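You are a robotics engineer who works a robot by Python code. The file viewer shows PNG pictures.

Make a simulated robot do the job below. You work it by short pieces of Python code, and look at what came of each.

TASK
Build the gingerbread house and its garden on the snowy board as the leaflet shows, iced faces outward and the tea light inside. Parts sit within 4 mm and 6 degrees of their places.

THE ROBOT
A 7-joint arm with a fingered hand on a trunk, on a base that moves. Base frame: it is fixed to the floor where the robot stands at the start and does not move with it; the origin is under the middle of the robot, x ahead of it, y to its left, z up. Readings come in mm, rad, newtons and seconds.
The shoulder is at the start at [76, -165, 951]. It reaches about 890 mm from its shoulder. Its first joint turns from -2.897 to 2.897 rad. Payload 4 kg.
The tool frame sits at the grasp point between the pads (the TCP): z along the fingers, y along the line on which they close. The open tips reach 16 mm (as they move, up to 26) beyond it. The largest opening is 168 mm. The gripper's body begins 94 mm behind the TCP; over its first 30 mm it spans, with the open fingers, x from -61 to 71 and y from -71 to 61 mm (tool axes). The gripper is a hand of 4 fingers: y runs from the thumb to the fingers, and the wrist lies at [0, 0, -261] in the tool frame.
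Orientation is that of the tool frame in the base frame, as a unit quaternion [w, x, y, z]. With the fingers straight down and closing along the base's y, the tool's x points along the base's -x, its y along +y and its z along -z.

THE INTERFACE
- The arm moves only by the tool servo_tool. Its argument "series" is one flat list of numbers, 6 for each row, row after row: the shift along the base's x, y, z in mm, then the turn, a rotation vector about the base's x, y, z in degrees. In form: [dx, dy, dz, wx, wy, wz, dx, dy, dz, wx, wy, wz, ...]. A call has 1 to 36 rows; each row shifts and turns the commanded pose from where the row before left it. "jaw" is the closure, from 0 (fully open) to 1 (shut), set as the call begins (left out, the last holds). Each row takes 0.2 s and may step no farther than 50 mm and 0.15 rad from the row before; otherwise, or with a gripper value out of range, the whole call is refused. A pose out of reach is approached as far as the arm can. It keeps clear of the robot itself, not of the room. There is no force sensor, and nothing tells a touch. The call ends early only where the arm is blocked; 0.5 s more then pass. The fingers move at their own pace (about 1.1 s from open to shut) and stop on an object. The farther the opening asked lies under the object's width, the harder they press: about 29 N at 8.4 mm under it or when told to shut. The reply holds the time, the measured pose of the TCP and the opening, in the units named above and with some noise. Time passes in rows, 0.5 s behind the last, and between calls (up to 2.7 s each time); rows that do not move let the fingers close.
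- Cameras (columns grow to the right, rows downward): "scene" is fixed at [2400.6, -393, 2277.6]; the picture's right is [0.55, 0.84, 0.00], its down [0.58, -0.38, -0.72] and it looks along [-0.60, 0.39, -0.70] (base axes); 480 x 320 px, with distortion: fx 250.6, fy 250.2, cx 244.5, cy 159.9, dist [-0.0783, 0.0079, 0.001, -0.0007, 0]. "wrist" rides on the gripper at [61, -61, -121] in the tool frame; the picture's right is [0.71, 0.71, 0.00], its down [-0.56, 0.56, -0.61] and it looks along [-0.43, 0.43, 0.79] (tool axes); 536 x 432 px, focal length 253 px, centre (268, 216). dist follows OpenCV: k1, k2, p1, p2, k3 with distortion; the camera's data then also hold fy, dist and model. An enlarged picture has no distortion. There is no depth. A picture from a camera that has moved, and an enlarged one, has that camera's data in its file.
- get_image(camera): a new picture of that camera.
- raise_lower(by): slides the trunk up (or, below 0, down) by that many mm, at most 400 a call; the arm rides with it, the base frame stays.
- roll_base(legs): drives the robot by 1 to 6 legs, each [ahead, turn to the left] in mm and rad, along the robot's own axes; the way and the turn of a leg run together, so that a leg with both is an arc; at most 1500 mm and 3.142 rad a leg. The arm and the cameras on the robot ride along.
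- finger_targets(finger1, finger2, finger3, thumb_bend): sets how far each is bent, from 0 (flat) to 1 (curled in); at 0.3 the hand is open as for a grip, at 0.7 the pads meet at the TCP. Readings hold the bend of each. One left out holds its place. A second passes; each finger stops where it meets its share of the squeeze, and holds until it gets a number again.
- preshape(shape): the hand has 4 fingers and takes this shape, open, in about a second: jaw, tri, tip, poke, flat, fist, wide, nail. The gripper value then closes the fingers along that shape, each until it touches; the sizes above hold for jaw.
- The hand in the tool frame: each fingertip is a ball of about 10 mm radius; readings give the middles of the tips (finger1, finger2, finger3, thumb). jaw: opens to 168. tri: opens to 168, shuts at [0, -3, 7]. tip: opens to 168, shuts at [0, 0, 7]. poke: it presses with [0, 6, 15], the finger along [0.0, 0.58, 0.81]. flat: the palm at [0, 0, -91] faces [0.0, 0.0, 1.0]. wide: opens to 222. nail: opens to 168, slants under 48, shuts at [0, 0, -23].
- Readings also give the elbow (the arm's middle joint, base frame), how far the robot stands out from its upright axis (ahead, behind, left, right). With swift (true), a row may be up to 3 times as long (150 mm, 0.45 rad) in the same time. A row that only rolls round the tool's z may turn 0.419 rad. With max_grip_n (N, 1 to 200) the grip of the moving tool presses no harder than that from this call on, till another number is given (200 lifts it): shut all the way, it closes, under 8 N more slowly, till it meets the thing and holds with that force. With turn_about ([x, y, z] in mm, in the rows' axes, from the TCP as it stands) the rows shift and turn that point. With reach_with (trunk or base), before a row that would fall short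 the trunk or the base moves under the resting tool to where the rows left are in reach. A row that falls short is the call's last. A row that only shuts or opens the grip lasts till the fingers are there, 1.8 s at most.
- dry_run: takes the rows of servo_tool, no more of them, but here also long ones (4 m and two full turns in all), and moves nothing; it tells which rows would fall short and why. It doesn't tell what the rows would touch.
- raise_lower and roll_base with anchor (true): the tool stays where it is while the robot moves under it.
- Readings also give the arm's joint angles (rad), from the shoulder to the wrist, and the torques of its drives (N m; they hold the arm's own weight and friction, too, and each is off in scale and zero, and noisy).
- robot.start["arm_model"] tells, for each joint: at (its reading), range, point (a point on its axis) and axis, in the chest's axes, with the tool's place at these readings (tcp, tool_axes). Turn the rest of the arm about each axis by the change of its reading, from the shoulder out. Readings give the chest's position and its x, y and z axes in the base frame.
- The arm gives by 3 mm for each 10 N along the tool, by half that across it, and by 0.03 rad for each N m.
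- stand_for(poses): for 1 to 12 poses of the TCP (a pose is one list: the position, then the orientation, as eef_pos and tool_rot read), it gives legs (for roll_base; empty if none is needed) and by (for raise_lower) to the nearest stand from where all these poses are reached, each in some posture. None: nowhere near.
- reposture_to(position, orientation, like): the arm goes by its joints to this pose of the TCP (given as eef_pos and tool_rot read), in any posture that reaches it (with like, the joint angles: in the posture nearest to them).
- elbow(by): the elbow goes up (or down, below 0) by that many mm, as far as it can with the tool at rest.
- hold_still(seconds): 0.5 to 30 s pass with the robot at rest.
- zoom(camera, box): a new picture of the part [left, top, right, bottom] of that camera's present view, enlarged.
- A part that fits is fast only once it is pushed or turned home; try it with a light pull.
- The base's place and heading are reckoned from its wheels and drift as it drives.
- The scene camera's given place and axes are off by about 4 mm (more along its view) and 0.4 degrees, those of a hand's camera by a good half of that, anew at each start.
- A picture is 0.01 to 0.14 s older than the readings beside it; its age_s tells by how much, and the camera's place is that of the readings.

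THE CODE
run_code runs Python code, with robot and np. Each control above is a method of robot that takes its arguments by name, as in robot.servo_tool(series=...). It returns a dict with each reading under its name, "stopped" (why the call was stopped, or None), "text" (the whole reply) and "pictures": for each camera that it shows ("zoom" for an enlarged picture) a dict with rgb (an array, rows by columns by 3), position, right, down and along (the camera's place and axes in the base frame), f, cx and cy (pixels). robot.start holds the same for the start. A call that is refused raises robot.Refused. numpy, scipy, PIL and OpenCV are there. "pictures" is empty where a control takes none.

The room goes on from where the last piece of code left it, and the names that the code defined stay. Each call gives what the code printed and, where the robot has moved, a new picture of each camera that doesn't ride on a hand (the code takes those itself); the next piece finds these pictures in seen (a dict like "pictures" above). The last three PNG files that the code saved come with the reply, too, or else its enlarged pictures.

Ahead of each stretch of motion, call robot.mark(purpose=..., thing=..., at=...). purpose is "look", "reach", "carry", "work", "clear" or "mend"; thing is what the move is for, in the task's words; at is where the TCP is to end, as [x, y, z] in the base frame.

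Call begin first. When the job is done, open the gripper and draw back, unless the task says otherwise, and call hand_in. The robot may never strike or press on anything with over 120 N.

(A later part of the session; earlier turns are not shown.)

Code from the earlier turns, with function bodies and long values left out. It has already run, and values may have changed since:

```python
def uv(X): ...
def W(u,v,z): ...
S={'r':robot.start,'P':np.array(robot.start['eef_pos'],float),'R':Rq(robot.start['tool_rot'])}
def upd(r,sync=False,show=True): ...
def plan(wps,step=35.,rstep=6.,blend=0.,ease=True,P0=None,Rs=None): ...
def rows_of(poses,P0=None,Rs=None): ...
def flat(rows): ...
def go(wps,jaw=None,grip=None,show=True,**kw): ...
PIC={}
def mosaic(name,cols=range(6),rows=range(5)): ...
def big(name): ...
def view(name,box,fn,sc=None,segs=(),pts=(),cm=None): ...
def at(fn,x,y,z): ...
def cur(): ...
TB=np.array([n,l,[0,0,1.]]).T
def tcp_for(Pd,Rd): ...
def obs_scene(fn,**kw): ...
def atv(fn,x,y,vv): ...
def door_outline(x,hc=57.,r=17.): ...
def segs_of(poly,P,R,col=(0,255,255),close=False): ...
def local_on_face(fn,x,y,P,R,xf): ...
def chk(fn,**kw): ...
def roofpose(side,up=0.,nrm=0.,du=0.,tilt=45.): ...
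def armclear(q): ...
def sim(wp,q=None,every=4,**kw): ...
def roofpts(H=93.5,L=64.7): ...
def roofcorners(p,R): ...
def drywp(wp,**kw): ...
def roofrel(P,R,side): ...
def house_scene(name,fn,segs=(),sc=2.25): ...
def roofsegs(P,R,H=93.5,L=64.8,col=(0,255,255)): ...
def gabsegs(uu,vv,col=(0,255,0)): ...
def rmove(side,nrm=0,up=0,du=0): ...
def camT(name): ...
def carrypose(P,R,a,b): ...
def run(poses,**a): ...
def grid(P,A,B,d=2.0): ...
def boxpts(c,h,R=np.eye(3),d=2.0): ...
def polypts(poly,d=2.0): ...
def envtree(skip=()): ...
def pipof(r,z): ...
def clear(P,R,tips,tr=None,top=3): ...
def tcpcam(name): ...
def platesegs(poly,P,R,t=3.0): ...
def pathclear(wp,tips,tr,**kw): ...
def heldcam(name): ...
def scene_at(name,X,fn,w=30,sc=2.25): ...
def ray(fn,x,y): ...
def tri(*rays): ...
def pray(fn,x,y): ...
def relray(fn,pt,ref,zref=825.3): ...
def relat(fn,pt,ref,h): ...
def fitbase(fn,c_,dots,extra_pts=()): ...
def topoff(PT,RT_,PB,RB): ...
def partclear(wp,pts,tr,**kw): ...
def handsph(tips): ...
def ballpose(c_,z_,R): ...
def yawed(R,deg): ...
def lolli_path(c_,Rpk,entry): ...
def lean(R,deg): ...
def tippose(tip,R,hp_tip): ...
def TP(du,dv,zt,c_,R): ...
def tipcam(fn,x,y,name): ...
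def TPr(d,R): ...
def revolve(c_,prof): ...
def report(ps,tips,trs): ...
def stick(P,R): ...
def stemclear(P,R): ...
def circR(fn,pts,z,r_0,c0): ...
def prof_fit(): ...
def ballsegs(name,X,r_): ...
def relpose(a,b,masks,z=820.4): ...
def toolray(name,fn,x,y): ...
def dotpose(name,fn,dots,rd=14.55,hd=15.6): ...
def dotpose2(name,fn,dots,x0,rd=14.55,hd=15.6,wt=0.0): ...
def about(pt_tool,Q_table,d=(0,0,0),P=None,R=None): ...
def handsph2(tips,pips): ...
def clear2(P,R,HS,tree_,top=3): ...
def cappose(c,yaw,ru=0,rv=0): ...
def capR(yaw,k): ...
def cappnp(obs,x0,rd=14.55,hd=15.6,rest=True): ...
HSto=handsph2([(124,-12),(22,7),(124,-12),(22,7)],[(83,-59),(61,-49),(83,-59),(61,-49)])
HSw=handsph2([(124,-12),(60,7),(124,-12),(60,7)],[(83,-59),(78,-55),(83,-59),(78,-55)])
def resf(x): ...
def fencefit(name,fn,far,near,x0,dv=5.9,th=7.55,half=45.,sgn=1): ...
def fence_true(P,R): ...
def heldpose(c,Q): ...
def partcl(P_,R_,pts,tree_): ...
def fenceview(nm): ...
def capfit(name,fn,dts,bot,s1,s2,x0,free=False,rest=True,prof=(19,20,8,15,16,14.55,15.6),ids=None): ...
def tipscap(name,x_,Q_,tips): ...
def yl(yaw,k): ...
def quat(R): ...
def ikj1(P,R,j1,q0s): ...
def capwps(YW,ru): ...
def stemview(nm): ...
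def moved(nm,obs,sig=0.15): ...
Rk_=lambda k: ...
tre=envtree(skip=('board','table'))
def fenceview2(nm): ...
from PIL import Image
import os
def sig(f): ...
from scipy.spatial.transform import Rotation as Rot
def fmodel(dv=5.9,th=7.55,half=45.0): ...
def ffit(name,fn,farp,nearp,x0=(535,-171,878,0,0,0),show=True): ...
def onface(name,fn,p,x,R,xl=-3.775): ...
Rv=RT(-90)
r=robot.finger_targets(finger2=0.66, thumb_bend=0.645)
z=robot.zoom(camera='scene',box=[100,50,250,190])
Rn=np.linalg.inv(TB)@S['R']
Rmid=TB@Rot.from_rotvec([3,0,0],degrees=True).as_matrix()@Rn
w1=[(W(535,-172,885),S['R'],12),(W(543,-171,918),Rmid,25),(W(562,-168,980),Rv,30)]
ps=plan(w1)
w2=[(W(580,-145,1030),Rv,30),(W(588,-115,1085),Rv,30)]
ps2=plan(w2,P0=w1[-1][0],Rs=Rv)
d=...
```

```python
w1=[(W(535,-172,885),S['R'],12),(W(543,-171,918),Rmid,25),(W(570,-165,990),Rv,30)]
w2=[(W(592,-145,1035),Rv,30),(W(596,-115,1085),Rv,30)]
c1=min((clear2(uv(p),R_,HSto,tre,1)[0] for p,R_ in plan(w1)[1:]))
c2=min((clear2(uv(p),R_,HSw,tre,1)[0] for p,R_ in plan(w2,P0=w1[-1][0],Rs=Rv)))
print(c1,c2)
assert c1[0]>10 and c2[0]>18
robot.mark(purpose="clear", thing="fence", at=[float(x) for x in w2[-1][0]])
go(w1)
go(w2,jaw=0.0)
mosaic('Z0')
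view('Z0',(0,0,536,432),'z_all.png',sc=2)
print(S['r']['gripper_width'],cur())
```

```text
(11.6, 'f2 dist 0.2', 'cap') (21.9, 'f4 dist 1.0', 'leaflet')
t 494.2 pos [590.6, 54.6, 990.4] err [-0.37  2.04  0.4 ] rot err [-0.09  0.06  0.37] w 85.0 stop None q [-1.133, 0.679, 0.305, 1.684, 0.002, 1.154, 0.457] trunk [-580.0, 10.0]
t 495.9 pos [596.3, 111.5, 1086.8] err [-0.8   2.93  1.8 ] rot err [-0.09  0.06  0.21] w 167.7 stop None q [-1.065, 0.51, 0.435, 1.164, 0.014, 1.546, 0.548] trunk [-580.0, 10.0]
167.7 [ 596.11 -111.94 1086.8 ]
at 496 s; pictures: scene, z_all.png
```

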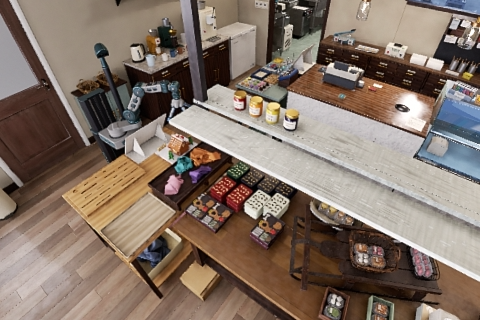

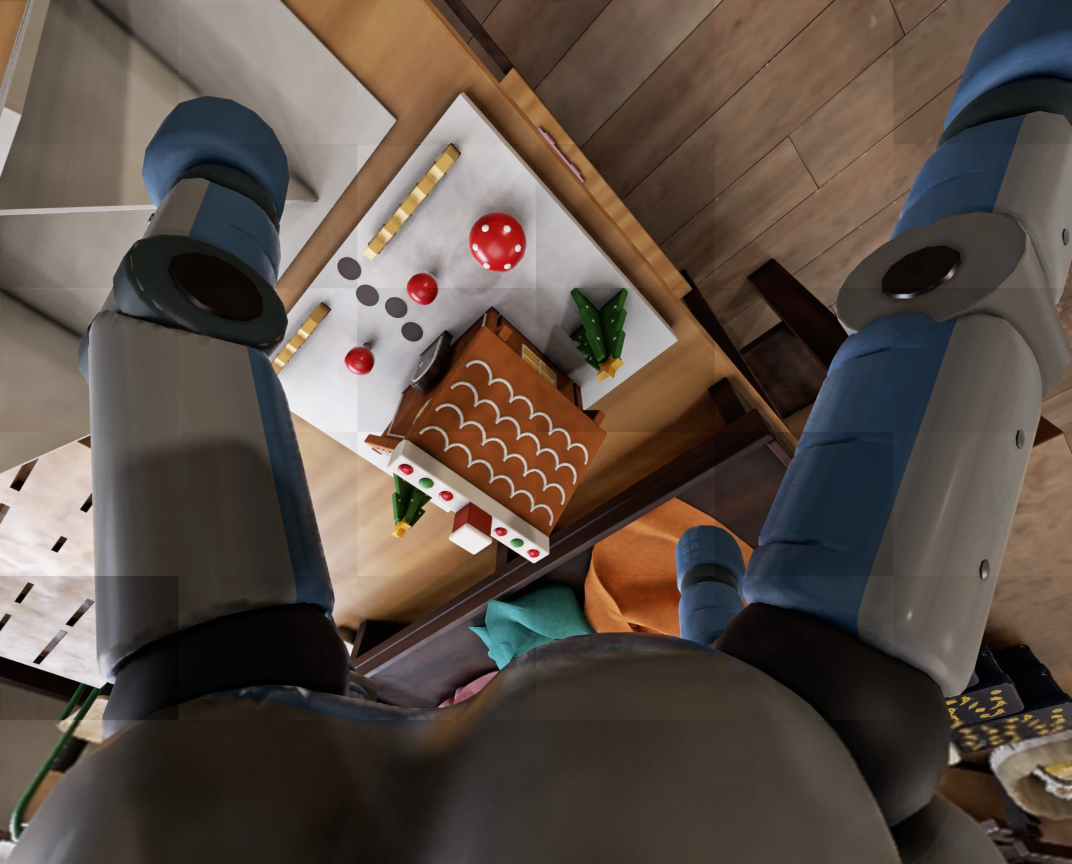

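```python
view('Z0',(130,40,345,290),'z_close.png',sc=5)
z=robot.zoom(camera='scene',box=[155,122,200,167])
Image.fromarray(np.asarray(z['pictures']['zoom']['rgb']).astype('uint8')).resize((1000,1000),Image.BICUBIC).save('sz1.png')
z=robot.zoom(camera='scene',box=[55,105,205,245])
Image.fromarray(np.asarray(z['pictures']['zoom']['rgb']).astype('uint8')).resize((1050,980),Image.BICUBIC).save('sz2.png')
print(list(PIC.keys())[:40])
print([f for f in sorted(os.listdir('.')) if 'leaf' in f.lower() or f.lower().startswith('l')])
```

```text
['s2b', 'a1', 'a2', 'a3', 'b0', 't', 'b1', 'b2', 'b3', 'c0', 'c1', 'c2', 'c3', 'd0', 'd1', 'd2', 'e0', 'e1', 'e2', 'e3', 'e4', 'f0', 'f1', 'f2', 'f3', 'f4', 'g0', 'g1', 'h0', 'h1', 'h2', 'h3', 'i0', 'j0', 'j1', 'j2', 'j3', 'j4', 'j5', 's1']
[]
at 496 s; pictures: z_close.png, sz1.png, sz2.png
```

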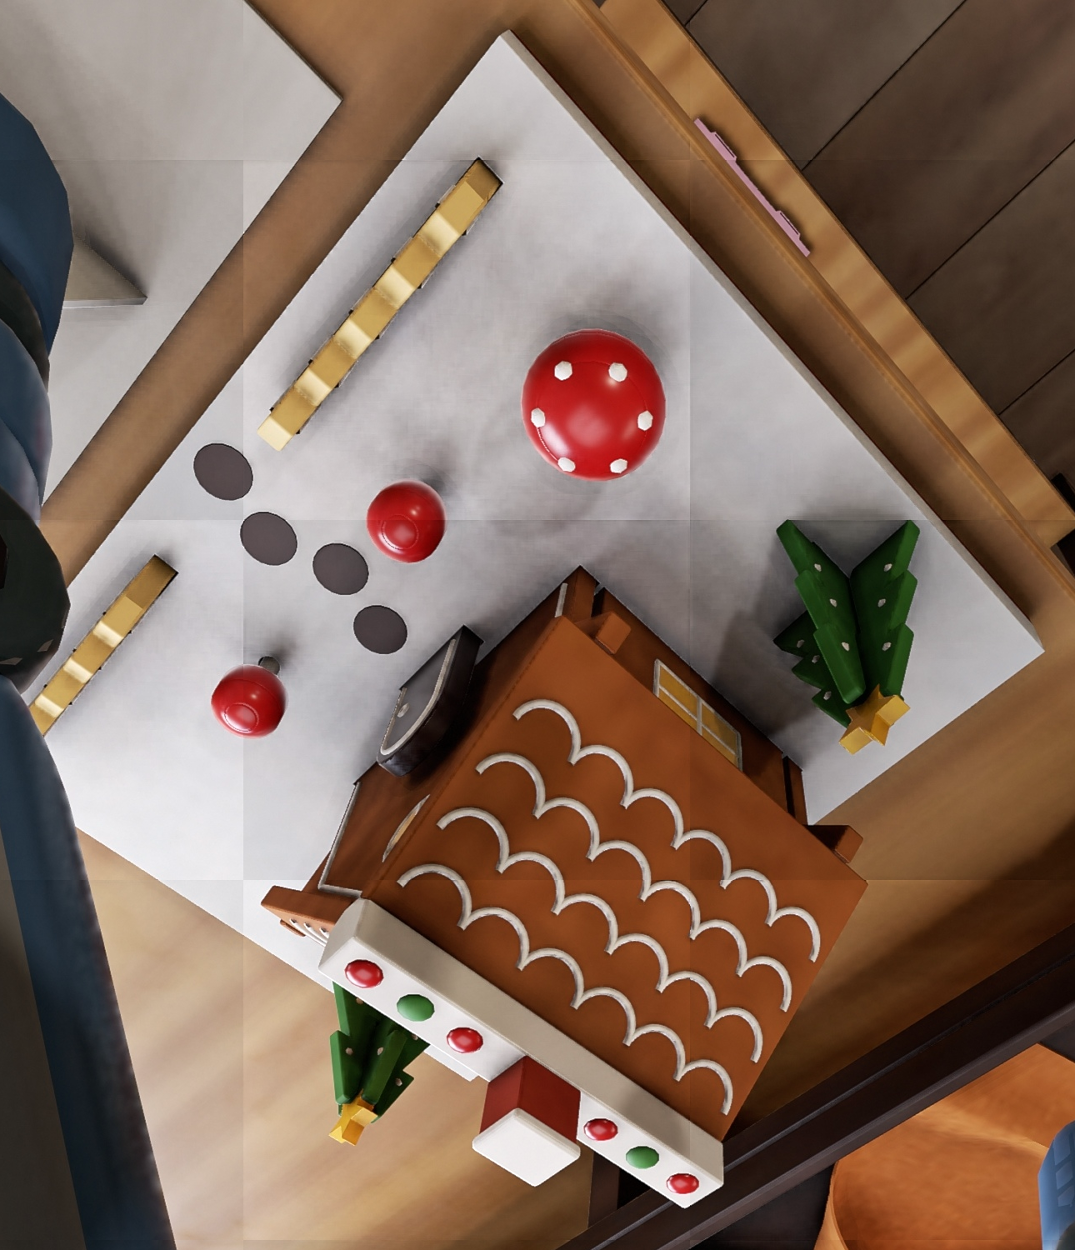

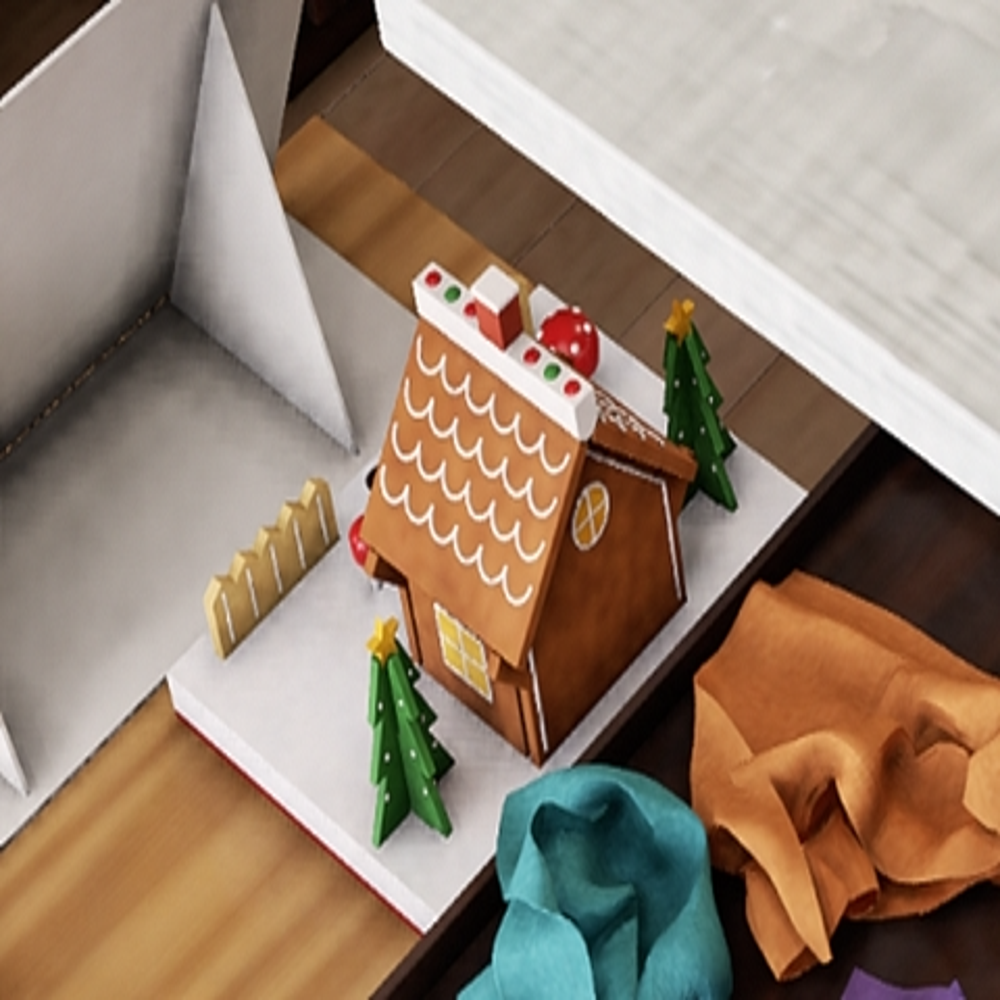

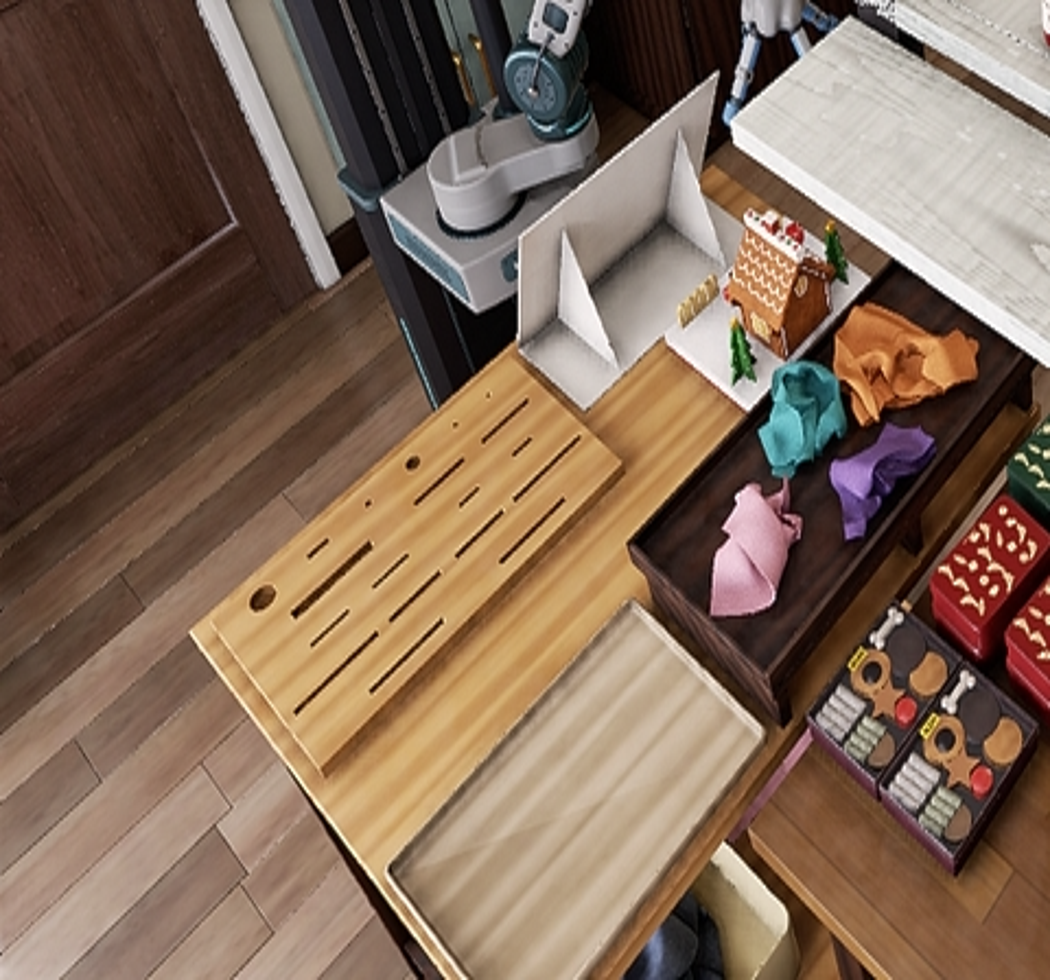

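```python
fs=sorted(os.listdir('.'),key=lambda f:os.path.getmtime(f))
print(fs[:60])
ims=[]
for k in list(PIC.keys())[:8]:
    a=np.asarray(big(k)).astype('uint8')
    ims.append(np.array(Image.fromarray(a).resize((500,400))))
Image.fromarray(np.vstack([np.hstack(ims[:4]),np.hstack(ims[4:8])])).save('old.png')
```

```text
['now.json', 'printed.txt', 'w1.png', 'z5.jpg', 'z4.jpg', 'z3.jpg', 'z1.png', 'z2.png', 'cmp.png', 'z3.png', 'z4.png', 'c7.png', 'f4.png', 'f7.png', 'g7.png', 'g4.png', 'g6.png', 'g8.png', 'f8.png', 'g9.png', 'f9.png', 'ga.png', 'fa.png', 'fb.png', 'f8r.png', 'fc.png', 'fd.png', 'sz.png', 'z_all.png', 'z_close.png', 'sz1.png', 'pics', 'sz2.png', '.new', '.shown', '.mark', '.link']
at 496 s; pictures: old.png
```

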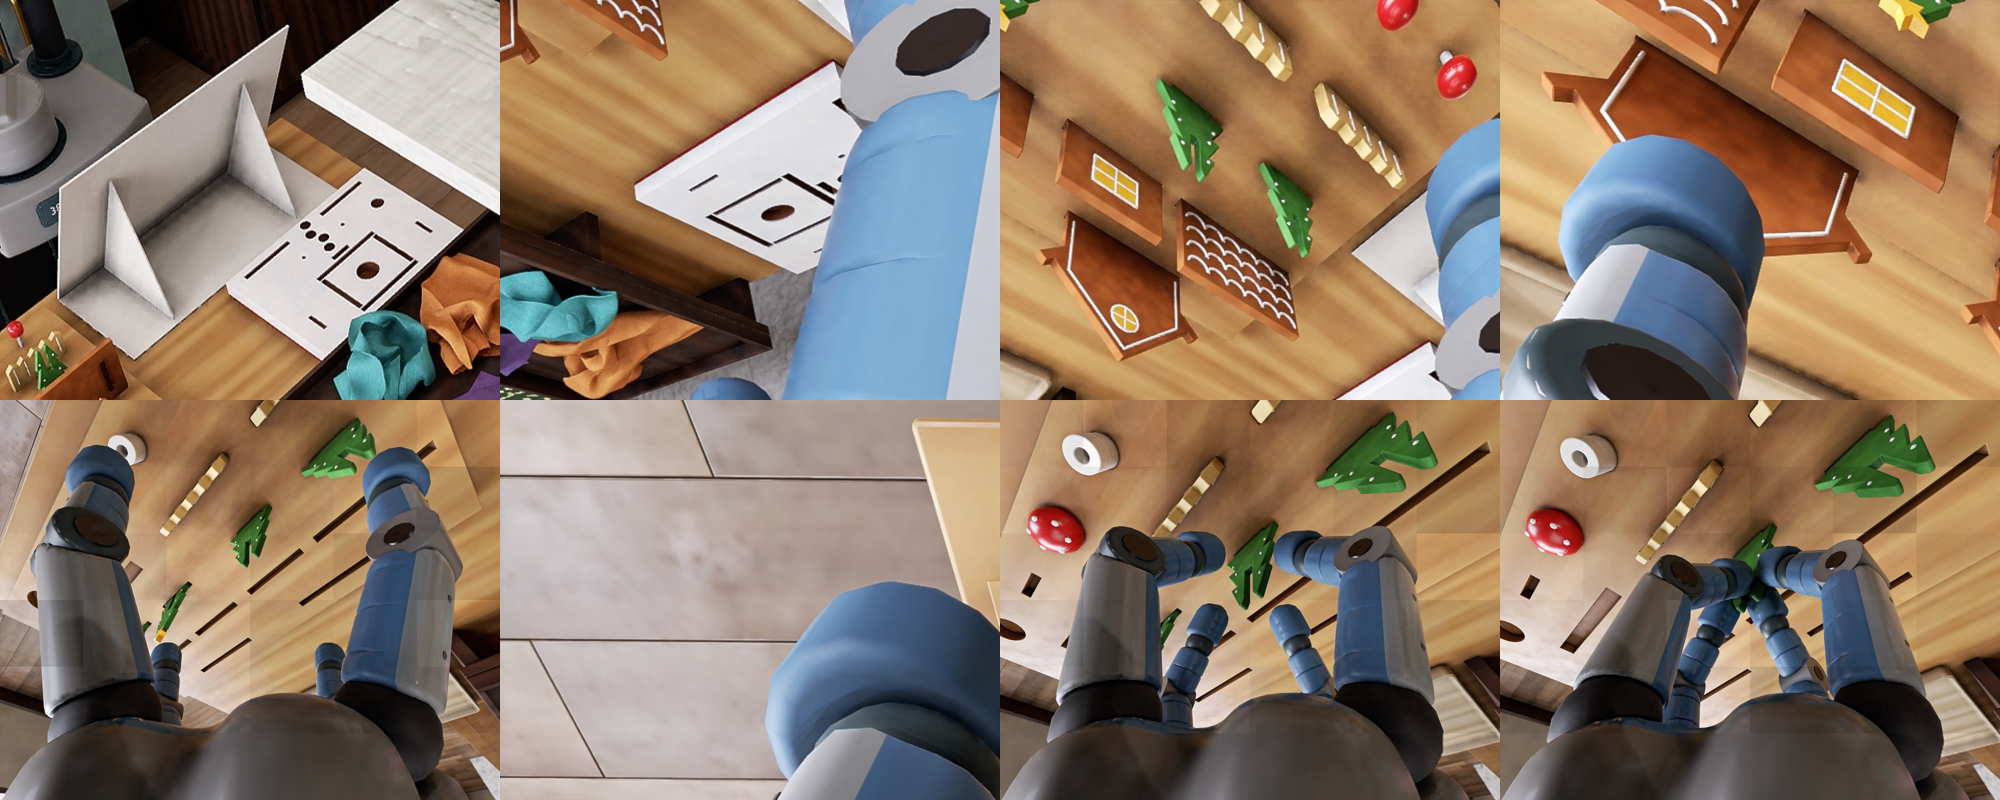

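```python
fn='z_close.png'
print('left fence slot corners', at(fn,479,157,825.3), at(fn,503,182,825.3))
print('left fence top ends', at(fn,478,182,854), at(fn,271,437,857))
print('right fence slot corners', at(fn,156,555,825.3), at(fn,178,573,825.3))
print('cap', at(fn,594,405,853))
print('lollis', at(fn,406,521,847), at(fn,249,700,847))
print('stars', at(fn,875,718,912), at(fn,352,1123,912))
print('ridge ends', at(fn,340,935,980), at(fn,700,1190,980), 'chimney', at(fn,526,1147,997))
a=np.asarray(robot.start['pictures']['wrist']['rgb']).astype('uint8') if 'wrist' in robot.start['pictures'] else None
if a is not None: Image.fromarray(a).resize((1072,864),Image.BICUBIC).save('start_w.png')
```

```text
left fence slot corners [ 530.15 -125.84  825.3 ] [ 538.42 -125.82  825.3 ]
left fence top ends [ 533.67 -124.35  854.  ] [ 533.36 -212.78  857.  ]
right fence slot corners [ 528.88 -285.68  825.3 ] [ 537.11 -286.04  825.3 ]
cap [ 590.74 -143.95  853.  ]
lollis [ 575.48 -209.93  847.  ] [ 576.71 -294.65  847.  ]
stars [ 689.94 -134.69  912.  ] [ 687.88 -367.54  912.  ]
ridge ends [ 611.04 -242.01  980.  ] [ 737.2  -246.81  980.  ] chimney [ 679.32 -251.43  997.  ]
at 496 s; pictures: start_w.png
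```

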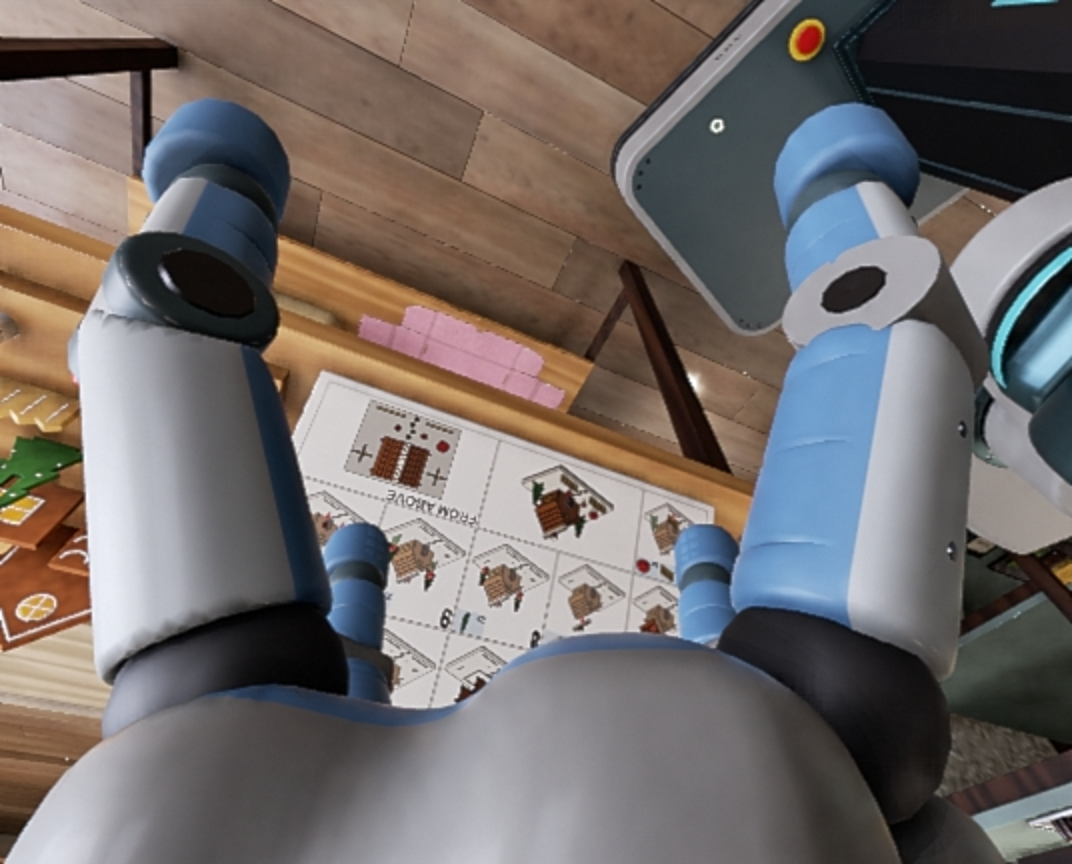

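Request:
hand_in()

```text
Handed in.
```

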